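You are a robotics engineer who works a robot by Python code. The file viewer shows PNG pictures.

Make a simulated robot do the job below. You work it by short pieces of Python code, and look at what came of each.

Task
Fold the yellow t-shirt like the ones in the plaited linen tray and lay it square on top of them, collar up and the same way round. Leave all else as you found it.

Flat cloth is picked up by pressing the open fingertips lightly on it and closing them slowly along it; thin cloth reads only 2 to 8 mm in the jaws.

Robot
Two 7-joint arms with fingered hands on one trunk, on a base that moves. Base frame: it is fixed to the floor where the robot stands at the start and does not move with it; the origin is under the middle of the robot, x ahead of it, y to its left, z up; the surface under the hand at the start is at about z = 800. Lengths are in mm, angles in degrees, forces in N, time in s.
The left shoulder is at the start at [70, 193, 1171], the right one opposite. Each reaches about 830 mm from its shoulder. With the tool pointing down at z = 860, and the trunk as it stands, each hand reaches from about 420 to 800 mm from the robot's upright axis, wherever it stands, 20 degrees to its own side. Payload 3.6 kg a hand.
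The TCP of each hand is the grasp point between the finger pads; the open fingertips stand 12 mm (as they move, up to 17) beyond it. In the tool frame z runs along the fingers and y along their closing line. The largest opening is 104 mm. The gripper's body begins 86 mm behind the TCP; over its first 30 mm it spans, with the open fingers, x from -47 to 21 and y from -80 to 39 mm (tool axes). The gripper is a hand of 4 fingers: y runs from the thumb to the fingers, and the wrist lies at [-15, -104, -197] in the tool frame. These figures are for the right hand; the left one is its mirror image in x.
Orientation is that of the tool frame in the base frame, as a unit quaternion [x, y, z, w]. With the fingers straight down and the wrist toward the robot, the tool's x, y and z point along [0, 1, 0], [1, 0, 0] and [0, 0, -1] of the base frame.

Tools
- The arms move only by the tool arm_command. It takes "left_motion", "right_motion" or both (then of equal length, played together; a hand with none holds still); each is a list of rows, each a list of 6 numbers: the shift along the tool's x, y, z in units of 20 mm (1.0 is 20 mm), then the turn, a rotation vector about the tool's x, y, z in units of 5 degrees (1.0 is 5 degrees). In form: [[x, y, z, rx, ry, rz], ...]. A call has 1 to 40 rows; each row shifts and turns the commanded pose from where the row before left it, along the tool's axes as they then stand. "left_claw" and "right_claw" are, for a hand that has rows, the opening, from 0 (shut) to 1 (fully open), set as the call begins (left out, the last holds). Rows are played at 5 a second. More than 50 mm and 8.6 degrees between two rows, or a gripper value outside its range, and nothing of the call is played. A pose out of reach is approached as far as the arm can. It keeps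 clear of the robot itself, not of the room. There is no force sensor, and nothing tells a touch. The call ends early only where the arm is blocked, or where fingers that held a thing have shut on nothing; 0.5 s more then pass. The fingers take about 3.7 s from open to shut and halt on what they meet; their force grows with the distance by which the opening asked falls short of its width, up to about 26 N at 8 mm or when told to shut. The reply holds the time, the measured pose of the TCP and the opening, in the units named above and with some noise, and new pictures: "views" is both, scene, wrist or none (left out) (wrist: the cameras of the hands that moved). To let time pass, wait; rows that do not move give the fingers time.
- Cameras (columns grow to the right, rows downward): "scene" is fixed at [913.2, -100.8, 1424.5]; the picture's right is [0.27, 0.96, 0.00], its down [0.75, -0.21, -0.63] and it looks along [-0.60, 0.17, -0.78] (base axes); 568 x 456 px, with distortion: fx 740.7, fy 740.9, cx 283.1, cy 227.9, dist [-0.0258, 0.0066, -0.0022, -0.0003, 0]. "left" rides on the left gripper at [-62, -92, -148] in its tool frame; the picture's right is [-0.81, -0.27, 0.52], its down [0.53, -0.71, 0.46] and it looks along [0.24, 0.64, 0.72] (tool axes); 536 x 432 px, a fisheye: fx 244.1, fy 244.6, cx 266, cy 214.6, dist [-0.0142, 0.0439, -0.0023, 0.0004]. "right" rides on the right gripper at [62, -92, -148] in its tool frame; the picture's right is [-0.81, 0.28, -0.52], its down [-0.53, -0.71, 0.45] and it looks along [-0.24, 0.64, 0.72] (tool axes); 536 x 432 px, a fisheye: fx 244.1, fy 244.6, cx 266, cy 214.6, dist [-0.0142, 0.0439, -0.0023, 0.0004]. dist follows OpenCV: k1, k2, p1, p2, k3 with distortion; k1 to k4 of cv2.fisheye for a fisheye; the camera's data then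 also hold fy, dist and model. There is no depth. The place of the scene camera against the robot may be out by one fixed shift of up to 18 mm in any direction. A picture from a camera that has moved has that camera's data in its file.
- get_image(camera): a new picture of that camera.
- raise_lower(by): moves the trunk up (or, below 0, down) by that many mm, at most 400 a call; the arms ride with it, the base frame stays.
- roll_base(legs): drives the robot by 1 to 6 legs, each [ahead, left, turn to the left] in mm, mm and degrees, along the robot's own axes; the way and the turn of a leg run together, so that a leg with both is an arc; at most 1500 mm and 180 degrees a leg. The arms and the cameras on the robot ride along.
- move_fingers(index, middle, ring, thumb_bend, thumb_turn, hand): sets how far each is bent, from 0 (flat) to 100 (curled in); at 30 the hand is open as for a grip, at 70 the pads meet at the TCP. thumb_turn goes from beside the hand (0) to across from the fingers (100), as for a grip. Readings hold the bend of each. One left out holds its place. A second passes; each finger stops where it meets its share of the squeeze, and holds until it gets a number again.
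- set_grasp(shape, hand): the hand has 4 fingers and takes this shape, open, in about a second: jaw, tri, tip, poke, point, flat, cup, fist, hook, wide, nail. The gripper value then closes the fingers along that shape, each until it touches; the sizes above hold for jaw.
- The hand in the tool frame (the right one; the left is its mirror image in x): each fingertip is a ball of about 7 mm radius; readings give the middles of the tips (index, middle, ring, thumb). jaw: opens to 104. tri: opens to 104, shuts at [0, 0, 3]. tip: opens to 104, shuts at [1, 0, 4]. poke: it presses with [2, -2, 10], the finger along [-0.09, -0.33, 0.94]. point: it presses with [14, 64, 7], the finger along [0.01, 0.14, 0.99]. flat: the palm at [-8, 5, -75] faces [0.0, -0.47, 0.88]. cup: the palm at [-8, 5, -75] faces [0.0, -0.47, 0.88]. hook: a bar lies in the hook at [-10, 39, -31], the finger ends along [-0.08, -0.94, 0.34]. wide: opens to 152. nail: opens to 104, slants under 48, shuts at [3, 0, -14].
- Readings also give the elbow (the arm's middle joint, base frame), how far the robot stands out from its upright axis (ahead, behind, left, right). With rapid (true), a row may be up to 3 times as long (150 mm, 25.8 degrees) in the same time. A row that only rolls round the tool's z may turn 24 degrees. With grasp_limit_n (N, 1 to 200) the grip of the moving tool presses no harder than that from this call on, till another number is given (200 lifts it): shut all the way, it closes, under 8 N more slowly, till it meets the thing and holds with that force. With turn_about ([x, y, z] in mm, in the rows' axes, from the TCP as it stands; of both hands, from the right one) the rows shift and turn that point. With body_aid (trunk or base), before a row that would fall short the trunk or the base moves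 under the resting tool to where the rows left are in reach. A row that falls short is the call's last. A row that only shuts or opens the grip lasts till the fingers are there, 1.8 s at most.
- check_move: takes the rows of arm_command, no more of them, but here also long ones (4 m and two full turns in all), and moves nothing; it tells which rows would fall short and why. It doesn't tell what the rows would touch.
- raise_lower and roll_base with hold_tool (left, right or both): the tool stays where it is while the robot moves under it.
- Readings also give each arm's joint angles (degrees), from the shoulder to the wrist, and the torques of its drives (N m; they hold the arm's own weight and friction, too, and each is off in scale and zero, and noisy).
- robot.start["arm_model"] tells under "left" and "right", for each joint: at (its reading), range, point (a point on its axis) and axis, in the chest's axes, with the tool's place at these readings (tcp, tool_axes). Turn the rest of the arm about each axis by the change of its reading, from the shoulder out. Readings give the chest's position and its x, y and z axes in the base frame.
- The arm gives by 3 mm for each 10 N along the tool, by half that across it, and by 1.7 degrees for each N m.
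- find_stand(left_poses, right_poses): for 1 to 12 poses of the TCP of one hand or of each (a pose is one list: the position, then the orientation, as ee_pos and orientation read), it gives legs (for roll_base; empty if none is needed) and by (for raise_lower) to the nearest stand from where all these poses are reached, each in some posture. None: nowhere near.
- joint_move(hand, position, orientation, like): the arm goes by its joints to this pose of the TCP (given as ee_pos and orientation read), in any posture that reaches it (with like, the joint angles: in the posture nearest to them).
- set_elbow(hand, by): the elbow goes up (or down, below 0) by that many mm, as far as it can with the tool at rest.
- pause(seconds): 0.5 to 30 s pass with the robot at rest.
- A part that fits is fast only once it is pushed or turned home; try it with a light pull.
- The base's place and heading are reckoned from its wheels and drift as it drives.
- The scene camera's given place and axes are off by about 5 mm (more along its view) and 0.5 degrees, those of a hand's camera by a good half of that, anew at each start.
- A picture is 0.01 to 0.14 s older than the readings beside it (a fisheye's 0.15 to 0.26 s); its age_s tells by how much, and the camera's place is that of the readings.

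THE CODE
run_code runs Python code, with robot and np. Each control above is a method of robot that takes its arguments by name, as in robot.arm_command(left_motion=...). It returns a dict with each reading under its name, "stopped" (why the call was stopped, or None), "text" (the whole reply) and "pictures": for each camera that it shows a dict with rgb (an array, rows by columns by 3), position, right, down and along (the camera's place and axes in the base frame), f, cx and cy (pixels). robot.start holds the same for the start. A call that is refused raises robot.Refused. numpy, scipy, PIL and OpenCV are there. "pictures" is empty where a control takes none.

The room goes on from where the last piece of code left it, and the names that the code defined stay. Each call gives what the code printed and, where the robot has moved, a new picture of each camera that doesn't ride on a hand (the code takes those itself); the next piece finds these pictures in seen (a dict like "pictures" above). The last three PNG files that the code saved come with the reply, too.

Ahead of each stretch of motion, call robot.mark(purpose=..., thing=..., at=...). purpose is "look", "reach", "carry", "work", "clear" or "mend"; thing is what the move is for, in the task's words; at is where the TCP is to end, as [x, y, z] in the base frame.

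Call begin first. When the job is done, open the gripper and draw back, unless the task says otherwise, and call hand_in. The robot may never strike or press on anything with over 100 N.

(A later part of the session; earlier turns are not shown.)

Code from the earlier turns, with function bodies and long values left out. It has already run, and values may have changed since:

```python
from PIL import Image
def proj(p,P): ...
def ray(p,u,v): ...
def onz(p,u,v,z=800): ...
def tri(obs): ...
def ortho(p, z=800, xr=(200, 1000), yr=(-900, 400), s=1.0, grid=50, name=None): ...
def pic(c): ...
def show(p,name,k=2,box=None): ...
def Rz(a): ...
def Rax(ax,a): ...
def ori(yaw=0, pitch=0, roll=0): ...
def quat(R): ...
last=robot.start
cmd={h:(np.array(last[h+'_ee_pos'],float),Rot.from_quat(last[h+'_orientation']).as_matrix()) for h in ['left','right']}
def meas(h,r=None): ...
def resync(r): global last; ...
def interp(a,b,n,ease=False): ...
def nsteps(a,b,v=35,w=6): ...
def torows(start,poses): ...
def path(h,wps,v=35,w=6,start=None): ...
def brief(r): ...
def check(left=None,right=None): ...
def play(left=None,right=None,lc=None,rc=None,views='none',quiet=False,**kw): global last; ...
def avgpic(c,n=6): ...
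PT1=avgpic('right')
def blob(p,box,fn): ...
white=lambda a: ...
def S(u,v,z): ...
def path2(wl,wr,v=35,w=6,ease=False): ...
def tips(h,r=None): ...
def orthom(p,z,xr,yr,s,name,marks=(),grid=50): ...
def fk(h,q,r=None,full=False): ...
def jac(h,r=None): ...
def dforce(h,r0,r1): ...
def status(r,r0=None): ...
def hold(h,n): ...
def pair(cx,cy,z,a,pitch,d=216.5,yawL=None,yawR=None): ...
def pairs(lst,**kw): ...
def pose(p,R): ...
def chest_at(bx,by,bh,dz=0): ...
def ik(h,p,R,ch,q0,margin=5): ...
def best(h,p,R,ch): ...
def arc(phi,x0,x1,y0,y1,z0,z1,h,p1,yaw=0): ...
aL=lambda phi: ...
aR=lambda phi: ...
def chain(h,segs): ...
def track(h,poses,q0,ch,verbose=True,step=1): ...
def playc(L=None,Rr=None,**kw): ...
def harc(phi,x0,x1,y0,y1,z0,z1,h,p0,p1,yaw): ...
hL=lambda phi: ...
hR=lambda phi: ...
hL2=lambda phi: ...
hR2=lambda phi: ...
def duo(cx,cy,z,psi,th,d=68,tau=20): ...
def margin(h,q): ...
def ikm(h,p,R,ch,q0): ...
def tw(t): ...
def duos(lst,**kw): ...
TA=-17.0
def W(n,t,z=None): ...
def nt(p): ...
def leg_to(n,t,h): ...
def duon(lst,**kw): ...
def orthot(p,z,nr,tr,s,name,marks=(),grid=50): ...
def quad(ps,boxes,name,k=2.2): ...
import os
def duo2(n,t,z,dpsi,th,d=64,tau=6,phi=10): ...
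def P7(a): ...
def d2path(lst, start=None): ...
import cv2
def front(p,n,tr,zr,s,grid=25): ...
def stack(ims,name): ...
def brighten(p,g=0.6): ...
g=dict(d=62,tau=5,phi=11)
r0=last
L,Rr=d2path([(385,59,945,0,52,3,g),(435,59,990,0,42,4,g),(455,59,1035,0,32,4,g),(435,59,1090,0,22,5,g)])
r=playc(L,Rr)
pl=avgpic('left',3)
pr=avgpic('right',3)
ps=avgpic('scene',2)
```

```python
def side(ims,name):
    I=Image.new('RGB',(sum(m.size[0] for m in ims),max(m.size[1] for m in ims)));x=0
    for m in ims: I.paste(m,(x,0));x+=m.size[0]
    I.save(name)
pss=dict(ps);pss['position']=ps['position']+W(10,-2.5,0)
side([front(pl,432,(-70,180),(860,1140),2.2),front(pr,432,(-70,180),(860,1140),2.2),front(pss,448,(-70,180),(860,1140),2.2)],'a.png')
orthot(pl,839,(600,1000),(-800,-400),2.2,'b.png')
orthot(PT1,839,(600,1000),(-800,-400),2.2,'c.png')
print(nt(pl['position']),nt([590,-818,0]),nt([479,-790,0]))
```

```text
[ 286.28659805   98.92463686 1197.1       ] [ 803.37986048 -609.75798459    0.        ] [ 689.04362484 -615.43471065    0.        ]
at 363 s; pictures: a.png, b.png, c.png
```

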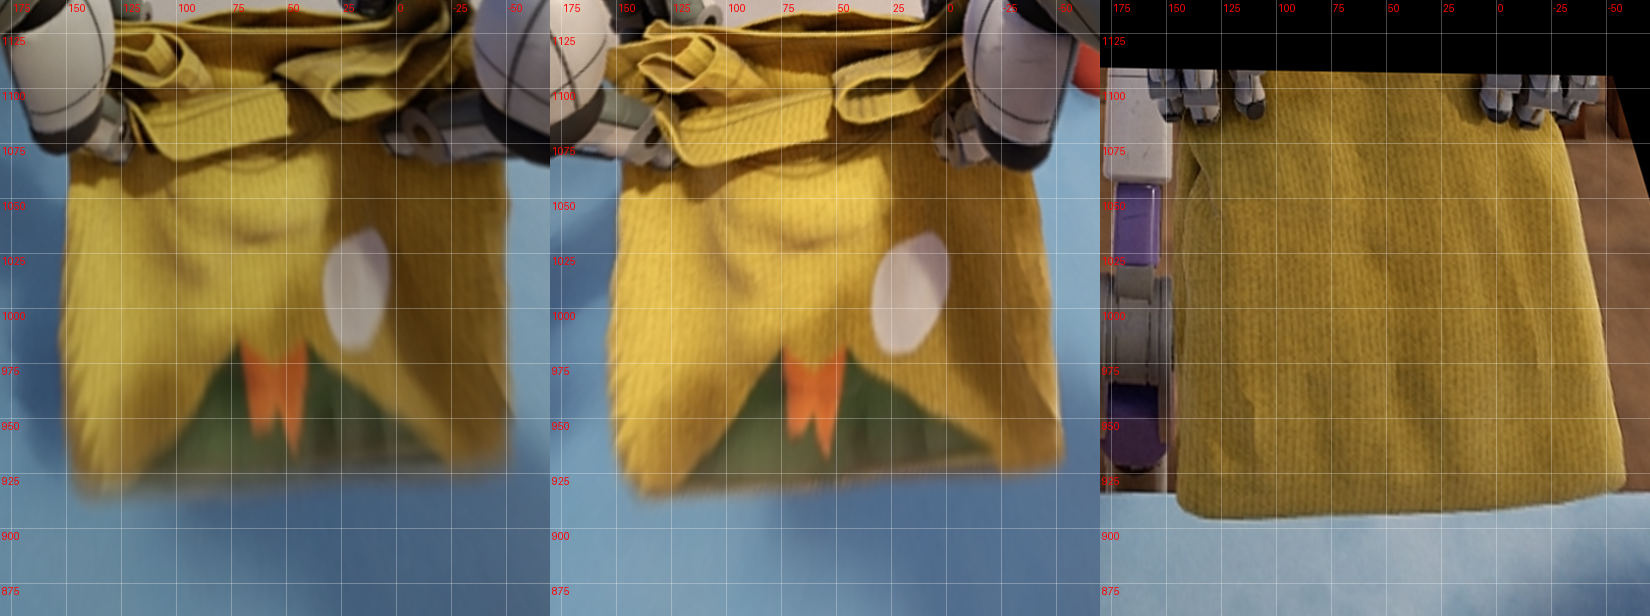

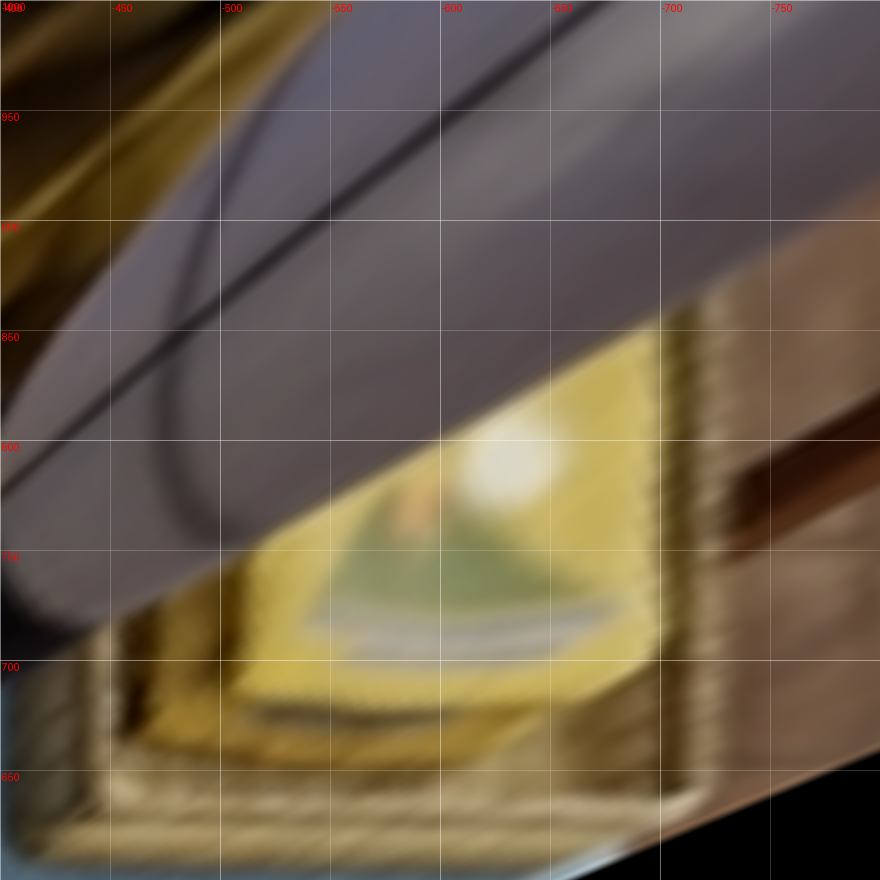

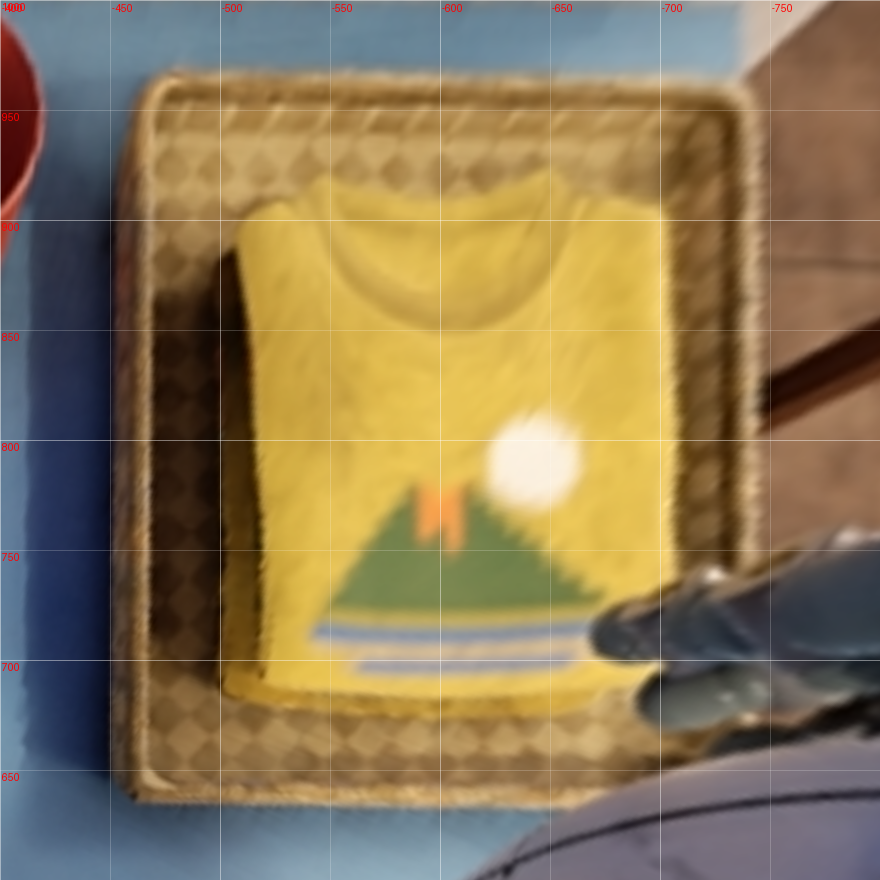

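```python
robot.mark(purpose='carry',thing='yellow t-shirt: to the plaited linen tray',at=W(875,-540,862).tolist())
r=robot.roll_base(legs=[leg_to(130,-603,TA)]); resync(r); brief(r); print(r['text'][:300])
print({h:(np.round(nt(cmd[h][0]),1)) for h in cmd}, r['left_opening'], r['right_opening'])
robot_t=r['t']
pl=avgpic('left',4);pr=avgpic('right',4)
show(pl,'a.png',2);show(pr,'b.png',2)
orthot(pl,839,(600,1000),(-800,-400),1.6,'t1.png');orthot(pr,839,(600,1000),(-800,-400),1.6,'t2.png')
side([Image.open('t1.png'),Image.open('t2.png')],'c.png');os.remove('t1.png');os.remove('t2.png')
```

```text
t=372.8 stopped=stopped in leg 1: the robot was blocked (the scanner: something stands in the base's way); the commanded pose is now the measured one
 left: [ 587.7 -726.2 1089.5] err=[0. 0. 0.] ang=0.0 open=0.0 elbow=[368.0, -379.0, 1084.0] q=[95.8, 30.5, -49.7, 102.5, 33.6, -75.4, 50.5]
 right: [ 551.1 -845.  1089.6] err=[0. 0. 0.] ang=0.0 open=9.1 elbow=[152.0, -1039.0, 1235.0] q=[132.7, 38.3, -99.7, 102.1, 46.7, -53.5, 78.6]
 base=[-51.6, -597.6, -17.3] chest=[-1.6, -611.6, 1181.2]
t: 372.8
left_ee_pos: [587.7, -726.2, 1089.5]
left_orientation: [0.821, 0.53, 0.047, 0.208]
left_opening: 0.0
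left_shape: jaw
left_bend: [66.0, 71.0, 72.0, 68.0, 100.0]
left_fingertips: [[-7.2, 6.0, 4.4], [12.6, 2.2, 5.2], [28.0, -0.3, 1.0], [0.1, -11.5, 2.8]]
left_joint angles: [95.8, 30.5, -49.7, 
{'left': array([ 774.3, -522.6, 1089.5]), 'right': array([ 774.1, -647. , 1089.6])} 0.0 9.1
at 373 s; pictures: scene, a.png, b.png, c.png
```

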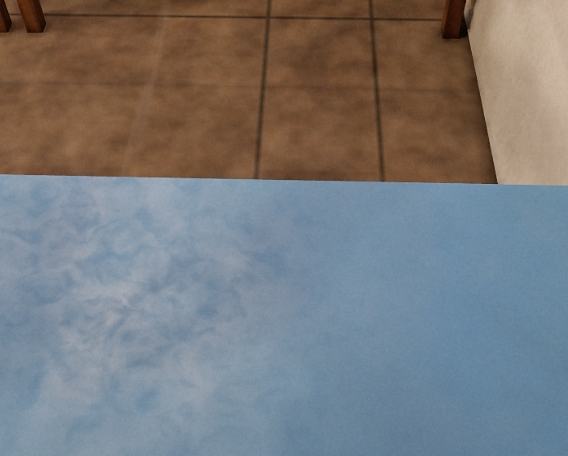

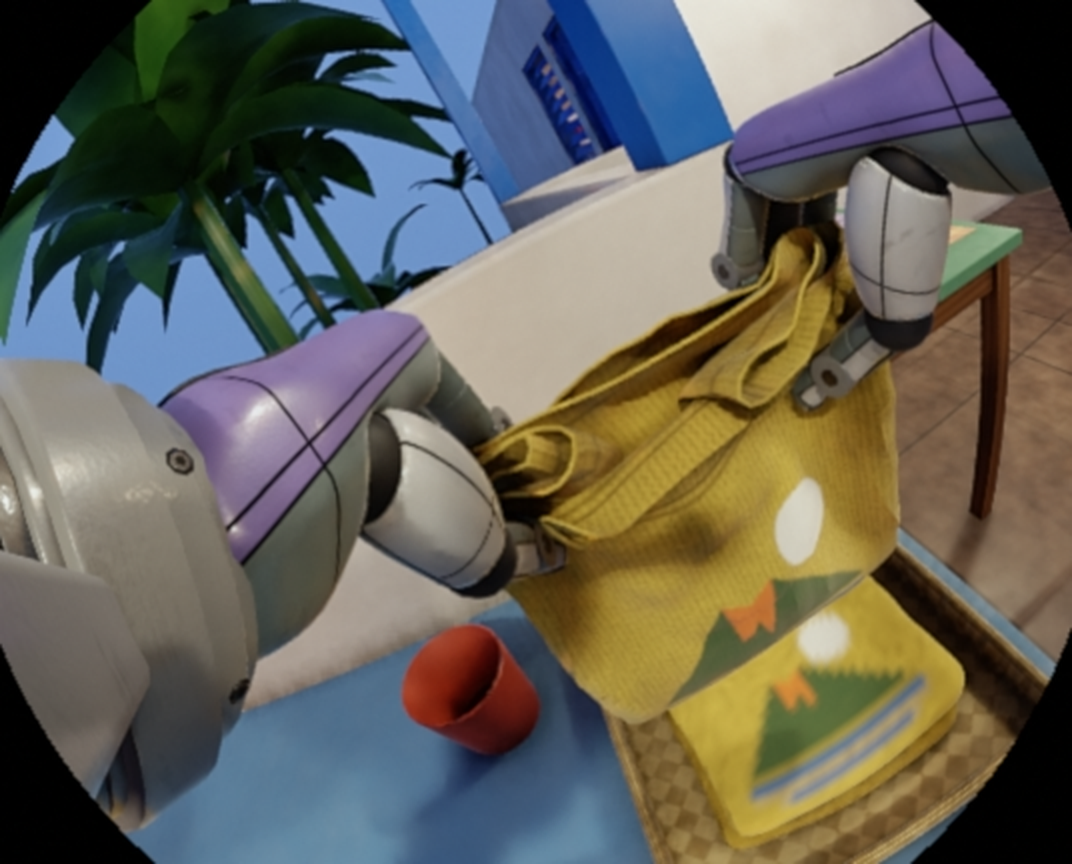

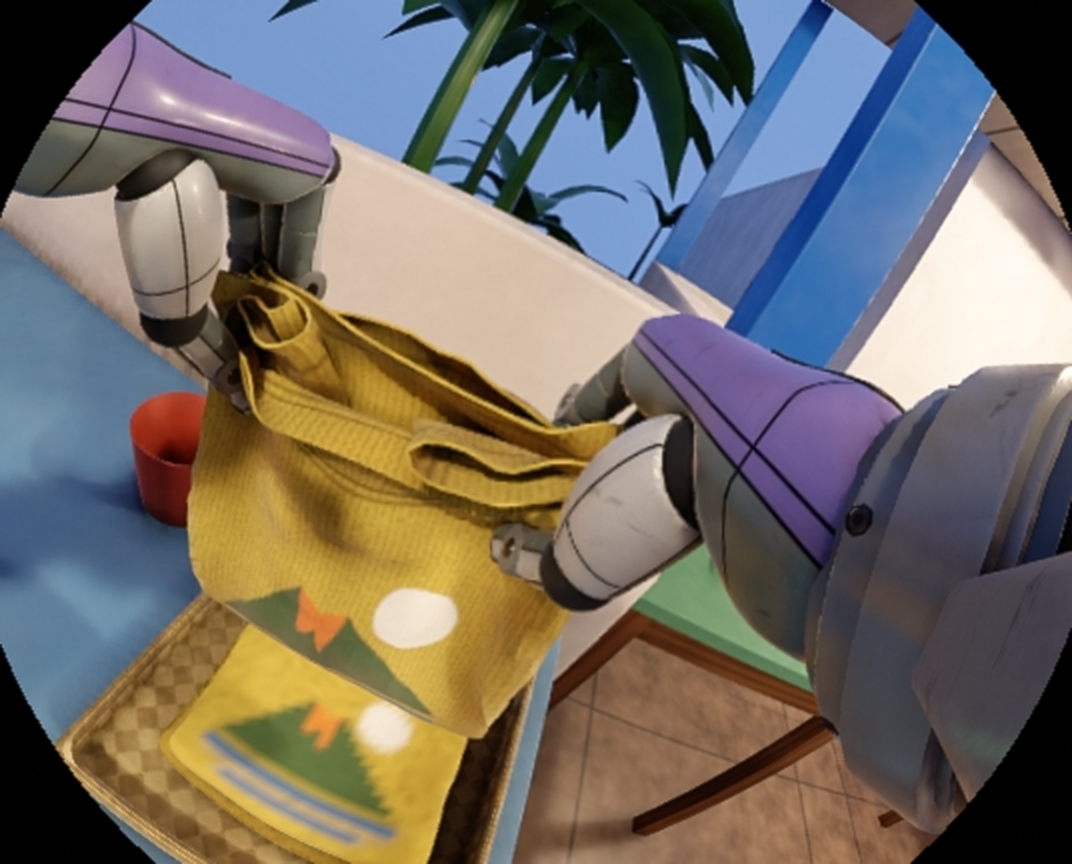

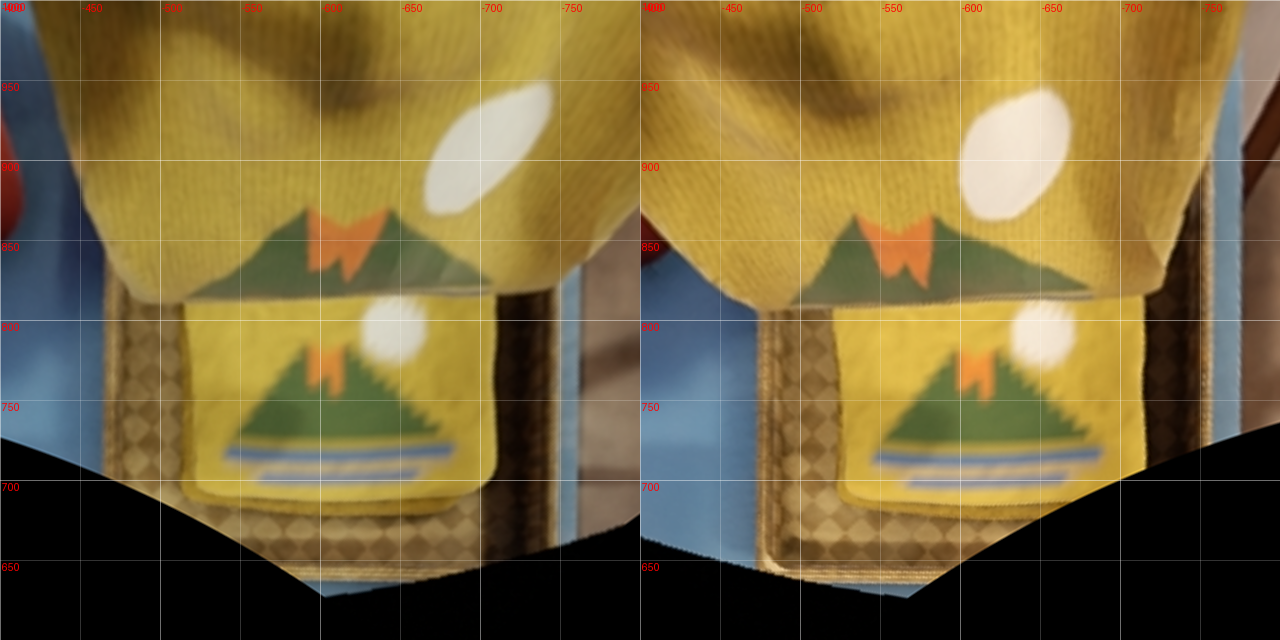

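```python
dp=-1.5
down=[(720,-603,1062,dp,18,4,g),(680,-605,1034,dp,14,4,g)]
lay=[(684,-605,1022,dp,13,2,g),(720,-606,1008,dp,10,3,g),(770,-608,975,dp,6,4,g),(815,-609,930,dp,2,4,g),(845,-610,888,dp,-3,4,g),(856,-610,866,dp,-5,3,g)]
rel=[(885,-610,866,dp,3,3,g),(915,-610,870,dp,12,3,g),(905,-610,930,dp,15,3,g)]
print(check(*d2path(down+lay+rel)))
# stereo check of the stack's height from the sun of the print
def cen(p,z,box):
    (n0,n1),(t0,t1)=box
    N,T=np.meshgrid(np.arange(n0,n1,.5),np.arange(t0,t1,.5))
    P=np.stack([N,T,np.full_like(N,z)],-1)@Rz(TA).T
    u,v,_=proj(p,P);im=cv2.remap(p['rgb'],u.astype(np.float32),v.astype(np.float32),cv2.INTER_LINEAR).astype(float)
    m=(im[...,2]>im[...,0]*0.95)
    return N[m].mean().round(1),T[m].mean().round(1),T[m].min(),T[m].max()
for z in [825,839,850]: print(z,cen(pl,z,((708,730),(-700,-530))),cen(pr,z,((706,728),(-700,-530))))
```

```text
left hand would fall short: row 34 (row 34: the arm is stretched; short by 10.0 mm and 3.0 degrees; another posture of the arm reaches the last pose; with body_aid the robot looks for a place from which the rows are in reach)
left fingertips at the last pose, as now bent (base frame): [[710.0, -799.0, 928.0], [715.0, -780.0, 923.0], [719.0, -765.0, 924.0], [696.0, -786.0, 924.0]]
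right fingertips at the last pose, as now bent (base frame): [[682.0, -905.0, 932.0], [668.0, -918.0, 924.0], [662.0, -933.0, 926.0], [659.0, -900.0, 927.0]]
825 (np.float64(719.3), np.float64(-613.1), np.float64(-686.0), np.float64(-542.5)) (np.float64(716.7), np.float64(-614.6), np.float64(-688.0), np.float64(-545.5))
839 (np.float64(715.8), np.float64(-610.2), np.float64(-680.5), np.float64(-542.5)) (np.float64(713.2), np.float64(-615.2), np.float64(-685.5), np.float64(-548.0))
850 (np.float64(713.0), np.float64(-608.2), np.float64(-676.5), np.float64(-543.0)) (np.float64(710.5), np.float64(-615.6), np.float64(-683.5), np.float64(-550.5))
at 373 s; pictures: scene
```

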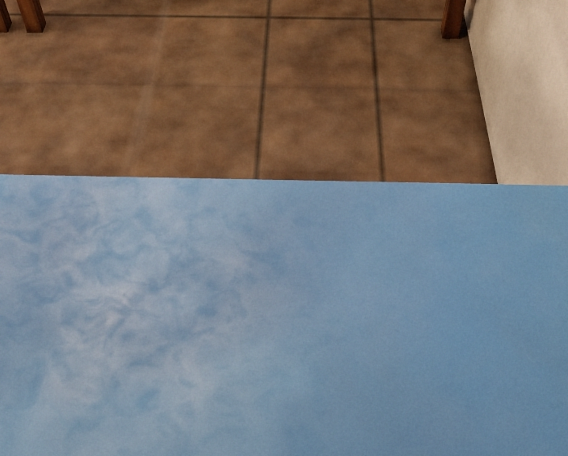

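```python
rel=[(885,-610,866,dp,4,3,g),(912,-610,870,dp,14,3,g),(885,-610,930,dp,18,3,g)]
t=check(*d2path(down+lay+rel));print(t.split('\n')[0])
if t.startswith('every'):
    r=playc(*d2path(down))
    pl=avgpic('left',4);pr=avgpic('right',4)
    show(pl,'a.png',2);show(pr,'b.png',2)
    orthot(pl,845,(600,900),(-800,-430),1.8,'t1.png');orthot(pr,845,(600,900),(-800,-430),1.8,'t2.png')
    side([Image.open('t1.png'),Image.open('t2.png')],'c.png');os.remove('t1.png');os.remove('t2.png')
```

```text
every row is in reach
t=375.5 stopped=None
 left: [ 493.3 -718.7 1034.5] err=[ 0.2 -0.1  0.5] ang=0.3 open=0.0 elbow=[353.0, -361.0, 1053.0] q=[88.5, 33.1, -50.7, 119.5, 34.7, -86.6, 59.5]
 right: [ 453.  -835.7 1035.1] err=[-0.7  0.5  1.1] ang=0.1 open=9.1 elbow=[112.0, -1070.0, 1220.0] q=[131.4, 47.7, -101.4, 122.4, 46.2, -62.8, 87.5]
 base=[-51.6, -597.6, -17.3] chest=[-1.5, -611.6, 1180.7]
at 376 s; pictures: scene, a.png, b.png, c.png
```

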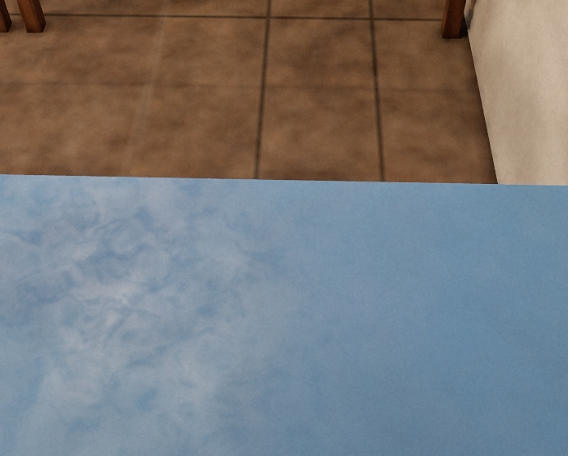

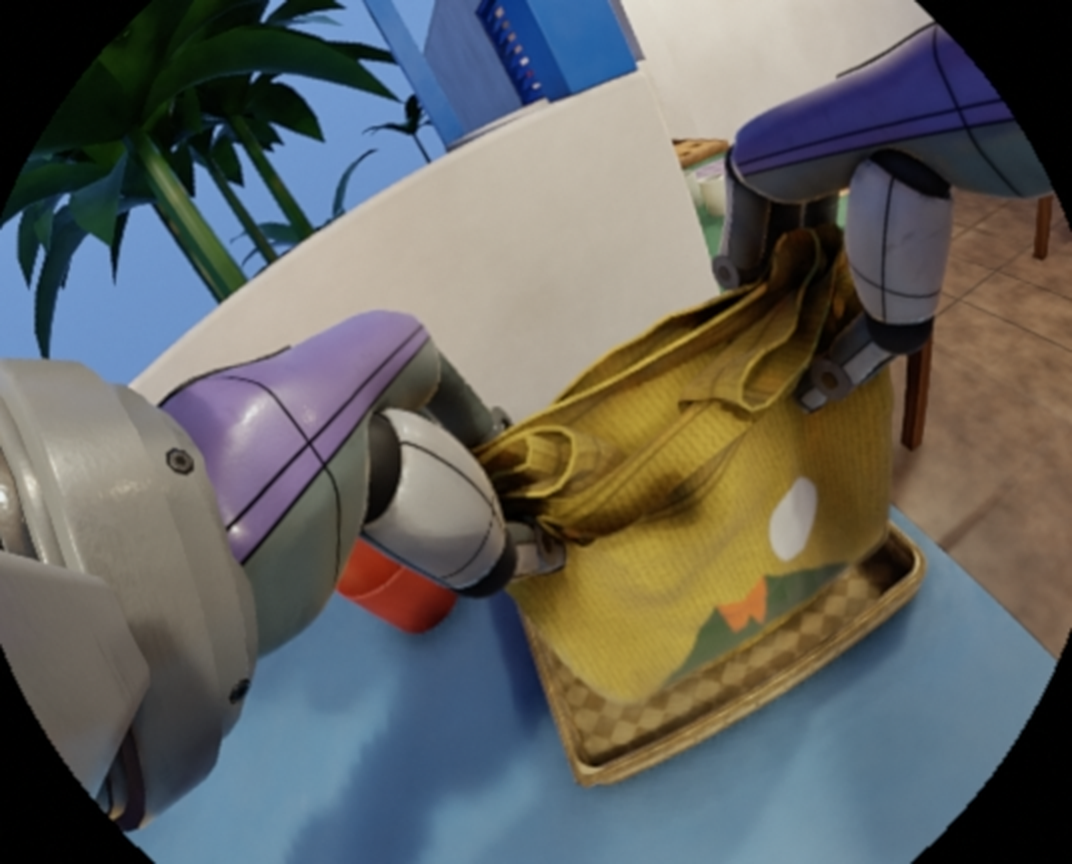

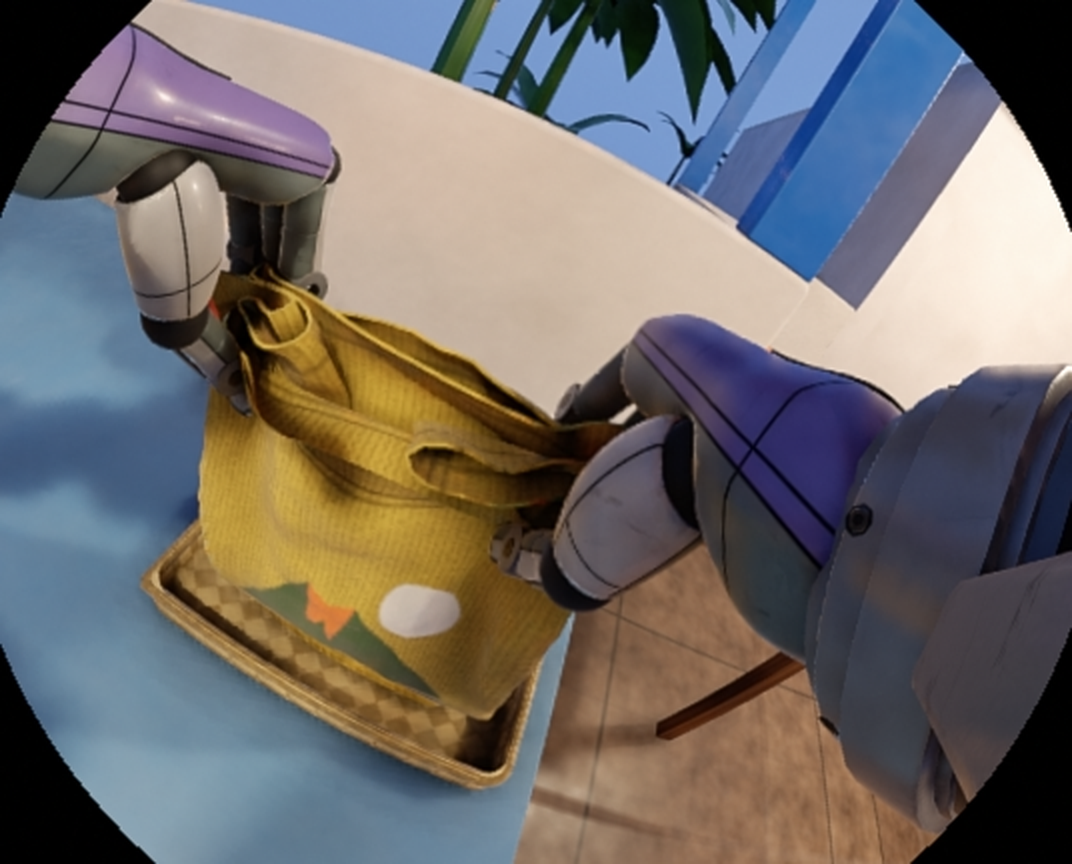

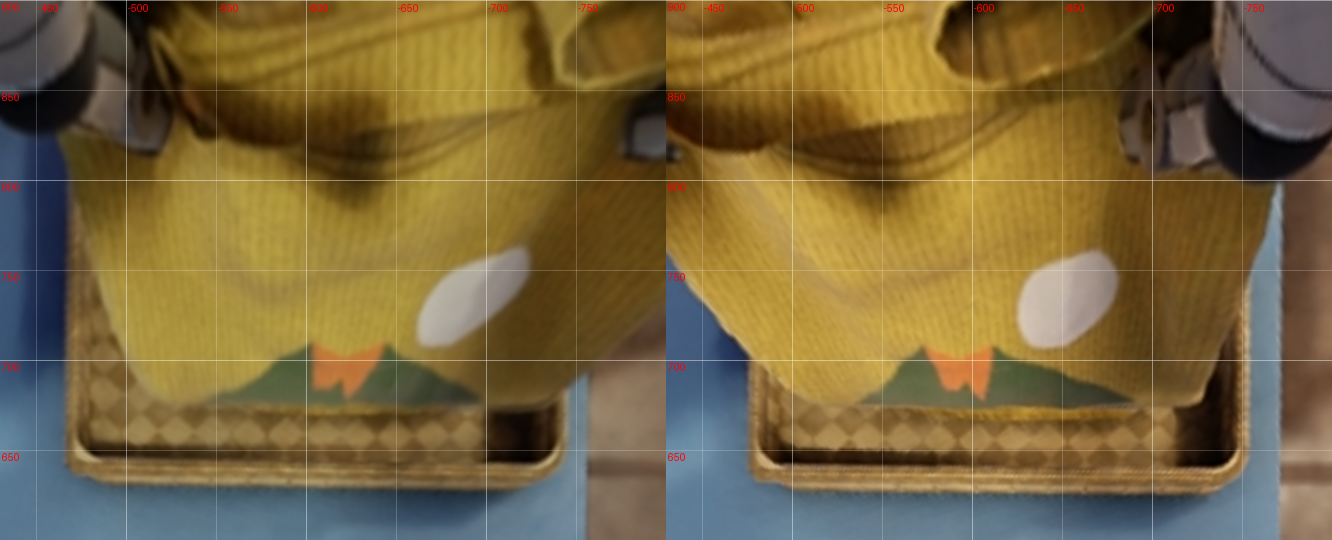

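```python
lay1=[(687,-605,1023,dp,13,2,g),(722,-606,1009,dp,10,3,g),(770,-608,976,dp,6,4,g),(813,-609,930,dp,2,4,g)]
r=playc(*d2path(lay1))
pl=avgpic('left',4);pr=avgpic('right',4)
show(pl,'a.png',2);show(pr,'b.png',2)
def duoortho(z,nr,name,s=1.8,tr=(-800,-430)):
    orthot(pl,z,nr,tr,s,'t1.png');orthot(pr,z,nr,tr,s,'t2.png')
    side([Image.open('t1.png'),Image.open('t2.png')],name);os.remove('t1.png');os.remove('t2.png')
duoortho(850,(600,950),'c.png')
print(nt(pl['position']),nt(pr['position']))
```

```text
t=379.6 stopped=None
 left: [ 618.9 -761.8  929.8] err=[-0.2 -0.5 -0.2] ang=0.4 open=0.0 elbow=[362.0, -443.0, 1054.0] q=[91.7, 18.3, -53.6, 71.2, 41.9, -66.4, 38.5]
 right: [ 579.4 -879.1  930.4] err=[-0.3 -0.2  0.4] ang=0.2 open=9.1 elbow=[193.0, -1009.0, 1171.0] q=[119.1, 29.7, -102.9, 75.2, 67.7, -43.8, 58.3]
 base=[-51.6, -597.6, -17.3] chest=[-1.6, -611.6, 1181.2]
[ 710.40827371 -566.63079273 1081.85      ] [ 708.9219133  -645.22453522 1083.2       ]
at 381 s; pictures: scene, a.png, b.png, c.png
```

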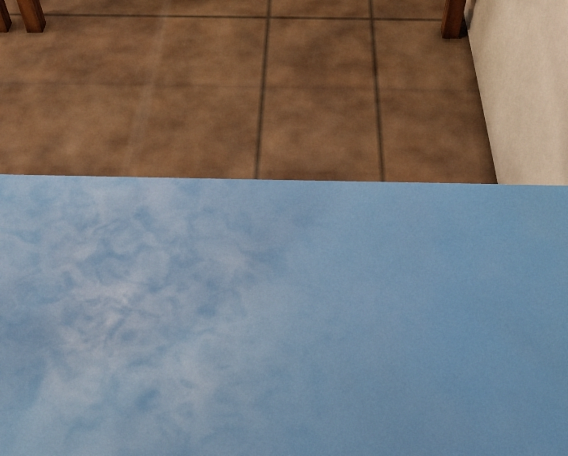

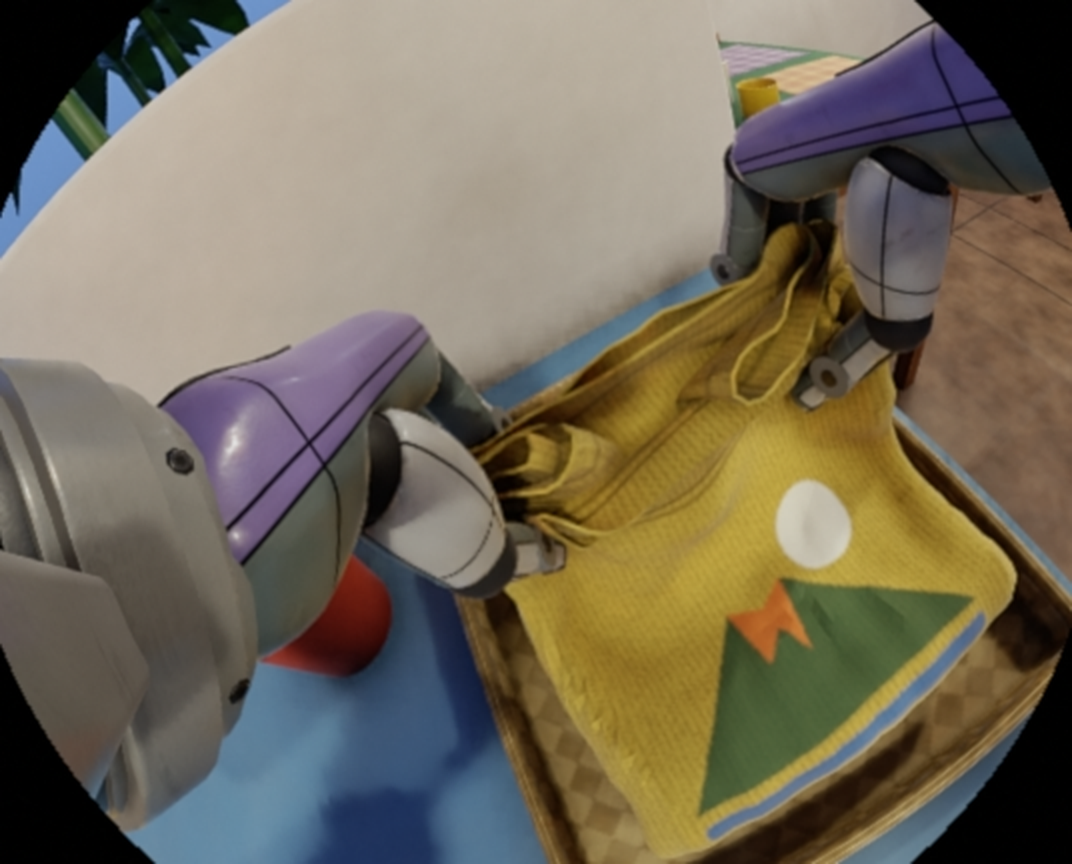

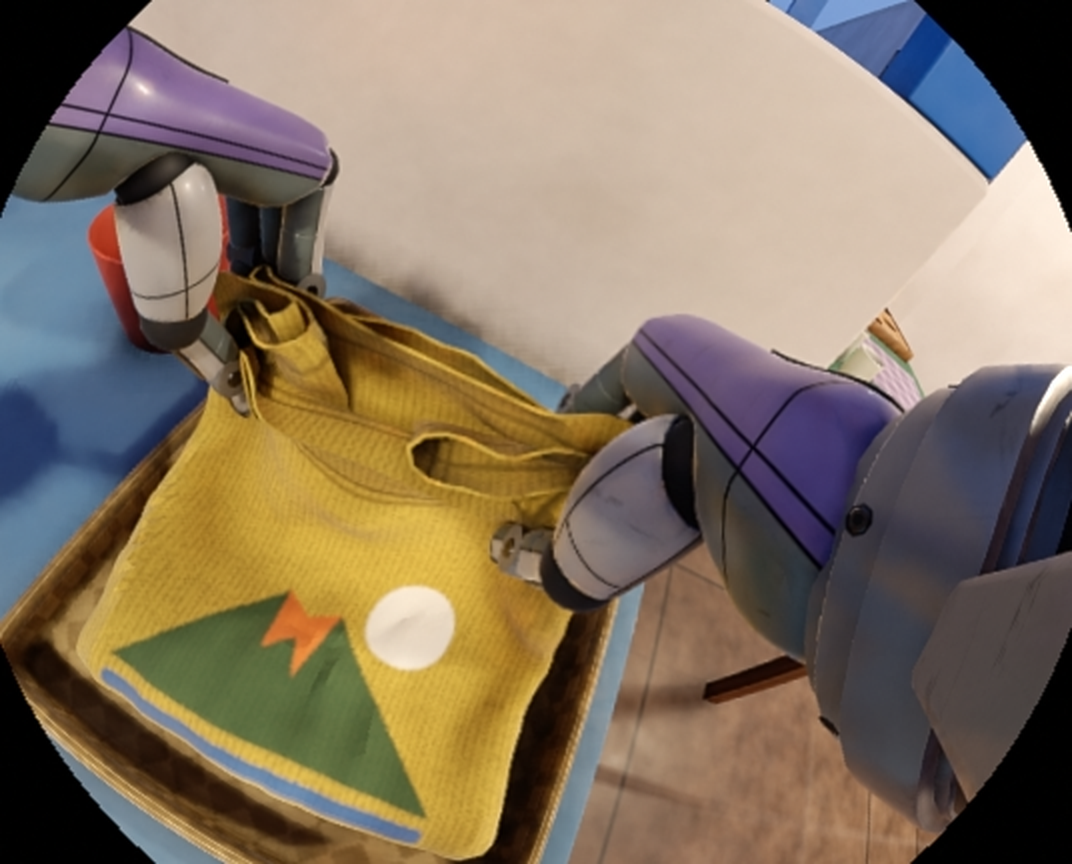

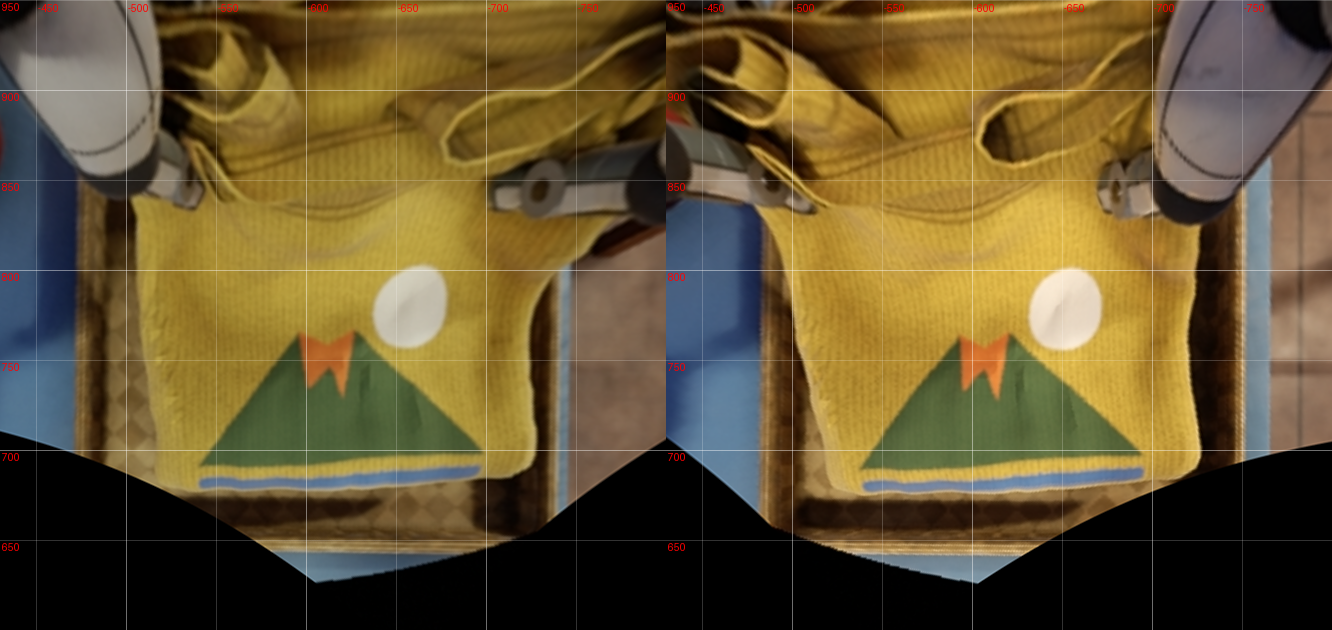

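```python
dp=-2.5
lay2=[(846,-607,893,dp,-2,4,g),(860,-607,872,dp,-4,3,g)]
r0=last
r=playc(*d2path(lay2)); status(r,r0)
pl=avgpic('left',4);pr=avgpic('right',4)
show(pl,'a.png',2);show(pr,'b.png',2)
duoortho(862,(620,980),'c.png')
print(nt(pl['position']),nt(pr['position']))
```

```text
t=385.8 stopped=None
 left: [ 664.8 -774.2  872.9] err=[-0.8 -0.7  0.9] ang=0.3 open=0.0 elbow=[357.0, -531.0, 1089.0] q=[98.9, 2.5, -51.6, 28.9, 50.6, -54.1, 16.3]
 right: [ 623.6 -890.5  872.4] err=[-0.7 -0.1  0.4] ang=0.2 open=9.1 elbow=[236.0, -939.0, 1127.0] q=[110.1, 14.4, -98.1, 41.5, 84.5, -42.7, 33.1]
 base=[-51.6, -597.7, -17.3] chest=[-2.2, -611.5, 1182.1]
  left [ 664.8 -774.2  872.9] err [-0.8 -0.7  0.9] open 0.0 tipz [869.7 865.2 866.5 870.7] F [ 1.2  0.  -0.9]
  right [ 623.6 -890.5  872.4] err [-0.7 -0.1  0.4] open 9.1 tipz [869.7 865.2 866.5 872.7] F [ 2.6 -0.2 -1.9]
[ 774.22194242 -565.26374829 1034.65      ] [ 770.96718537 -640.8950765  1034.6       ]
at 386 s; pictures: scene, a.png, b.png, c.png
```

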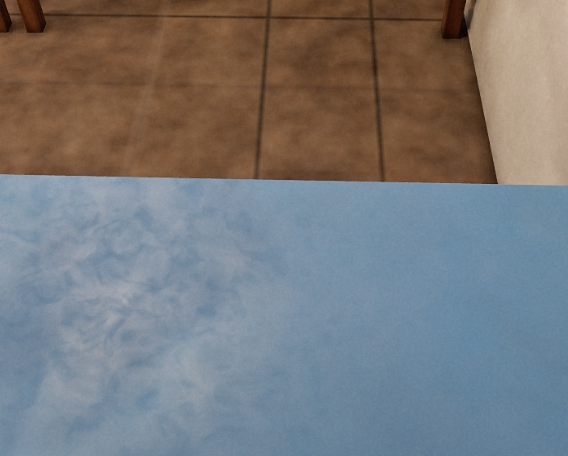

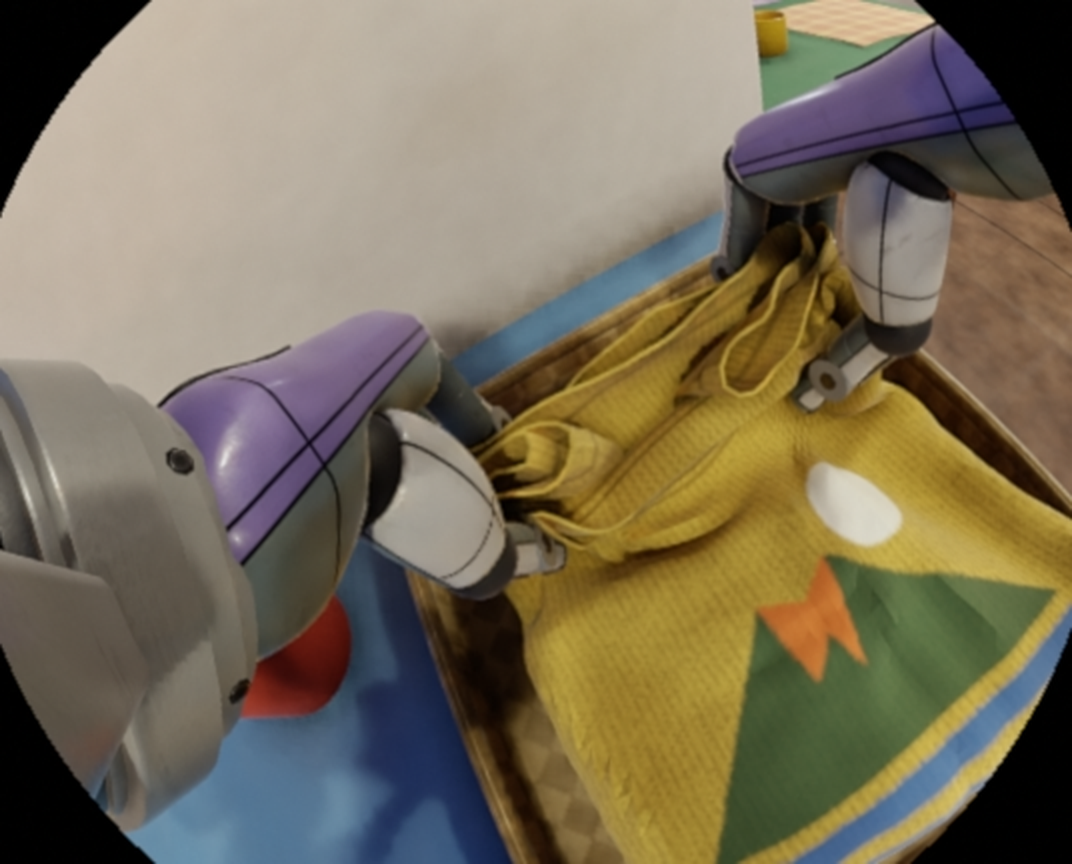

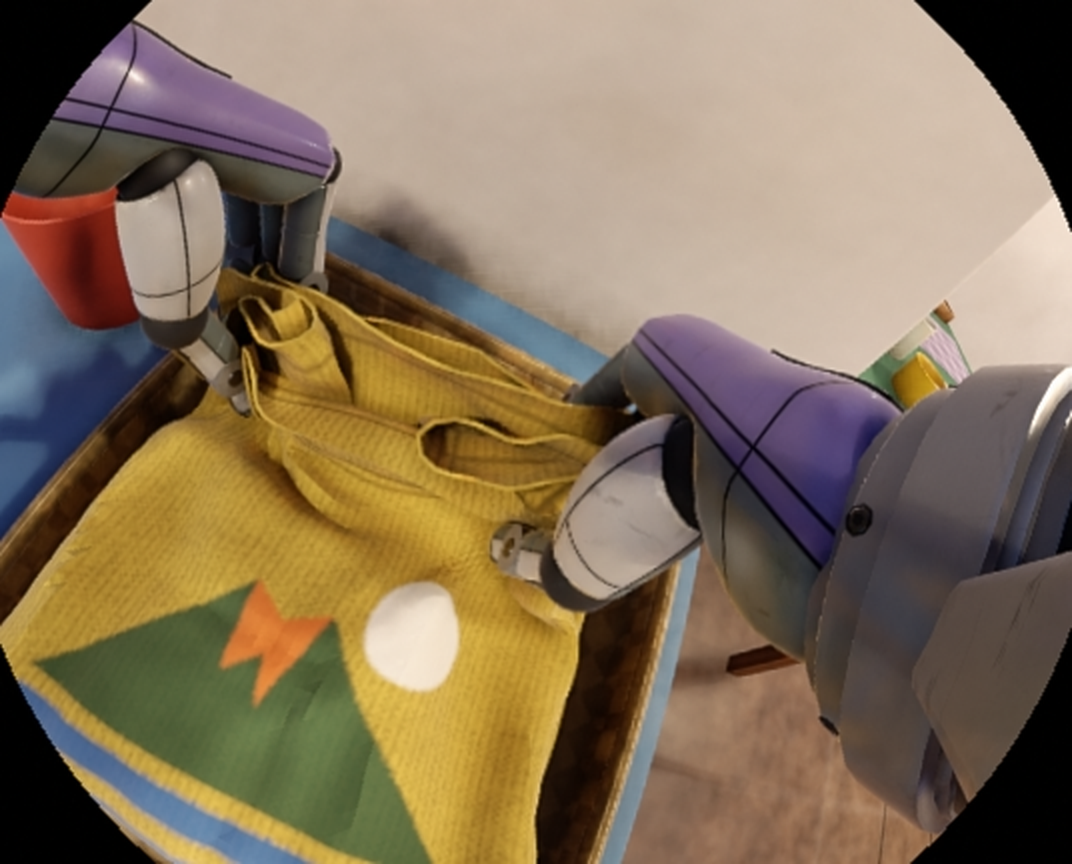

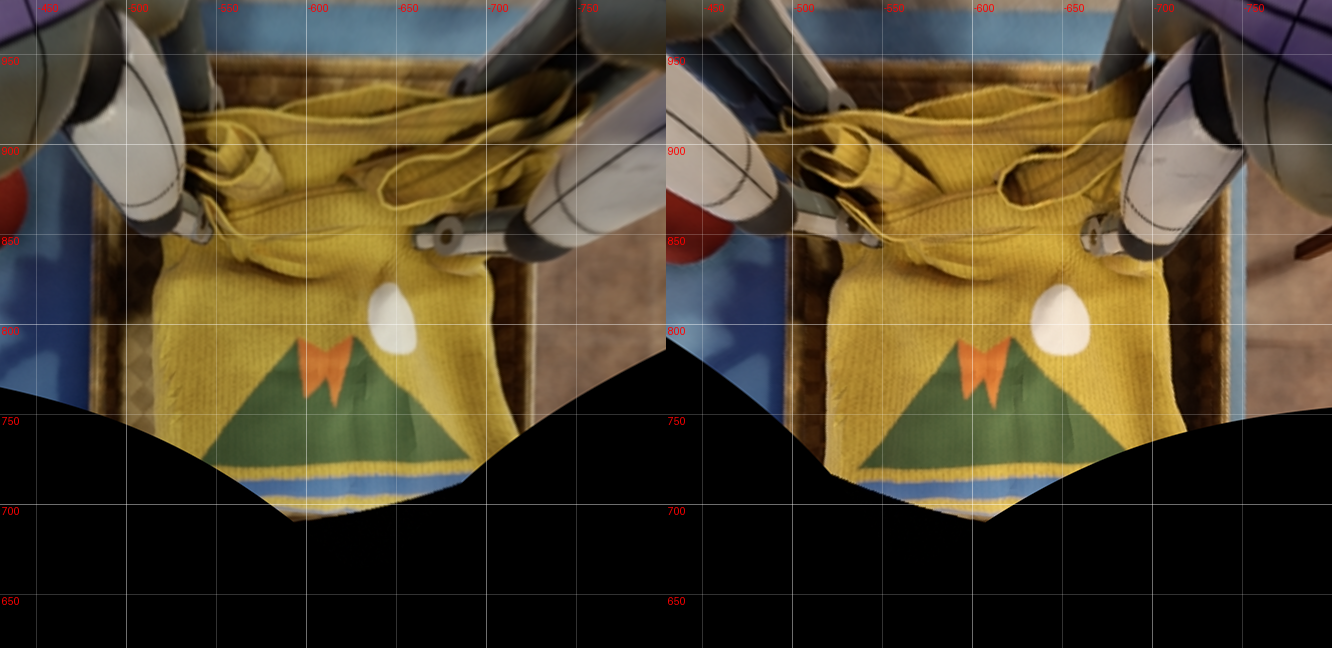

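```python
robot.mark(purpose='clear',thing='yellow t-shirt: let go and brush the collar flat',at=W(800,-545,1000).tolist())
rel=[(860,-607,872,dp,-4,5,g),(886,-607,872,dp,4,3,g),(913,-607,876,dp,14,3,g),(908,-607,905,dp,16,2,g),(850,-607,965,dp,14,4,g),(800,-607,1000,dp,6,3,g)]
r=playc(*d2path(rel),lc=0.4,rc=0.4)
pl=avgpic('left',4);pr=avgpic('right',4)
show(pl,'a.png',2);show(pr,'b.png',2)
duoortho(862,(620,980),'c.png')
print(nt(pl['position']),nt(pr['position']))
```

```text
t=391.6 stopped=None
 left: [ 607.9 -756.1 1000.1] err=[-0.4 -0.2  0.1] ang=0.2 open=42.9 elbow=[370.0, -427.0, 1075.0] q=[95.5, 21.6, -52.2, 81.0, 42.6, -72.7, 41.4]
 right: [ 566.4 -873.4  999.8] err=[-0.5 -0.6 -0.2] ang=0.1 open=41.8 elbow=[176.0, -1023.0, 1211.0] q=[127.3, 33.4, -103.6, 85.3, 65.0, -48.8, 65.7]
 base=[-51.6, -597.7, -17.3] chest=[-1.4, -611.6, 1181.4]
[ 687.75483184 -563.33500803 1144.7       ] [ 685.06547974 -640.38815453 1145.1       ]
at 392 s; pictures: scene, a.png, b.png, c.png
```

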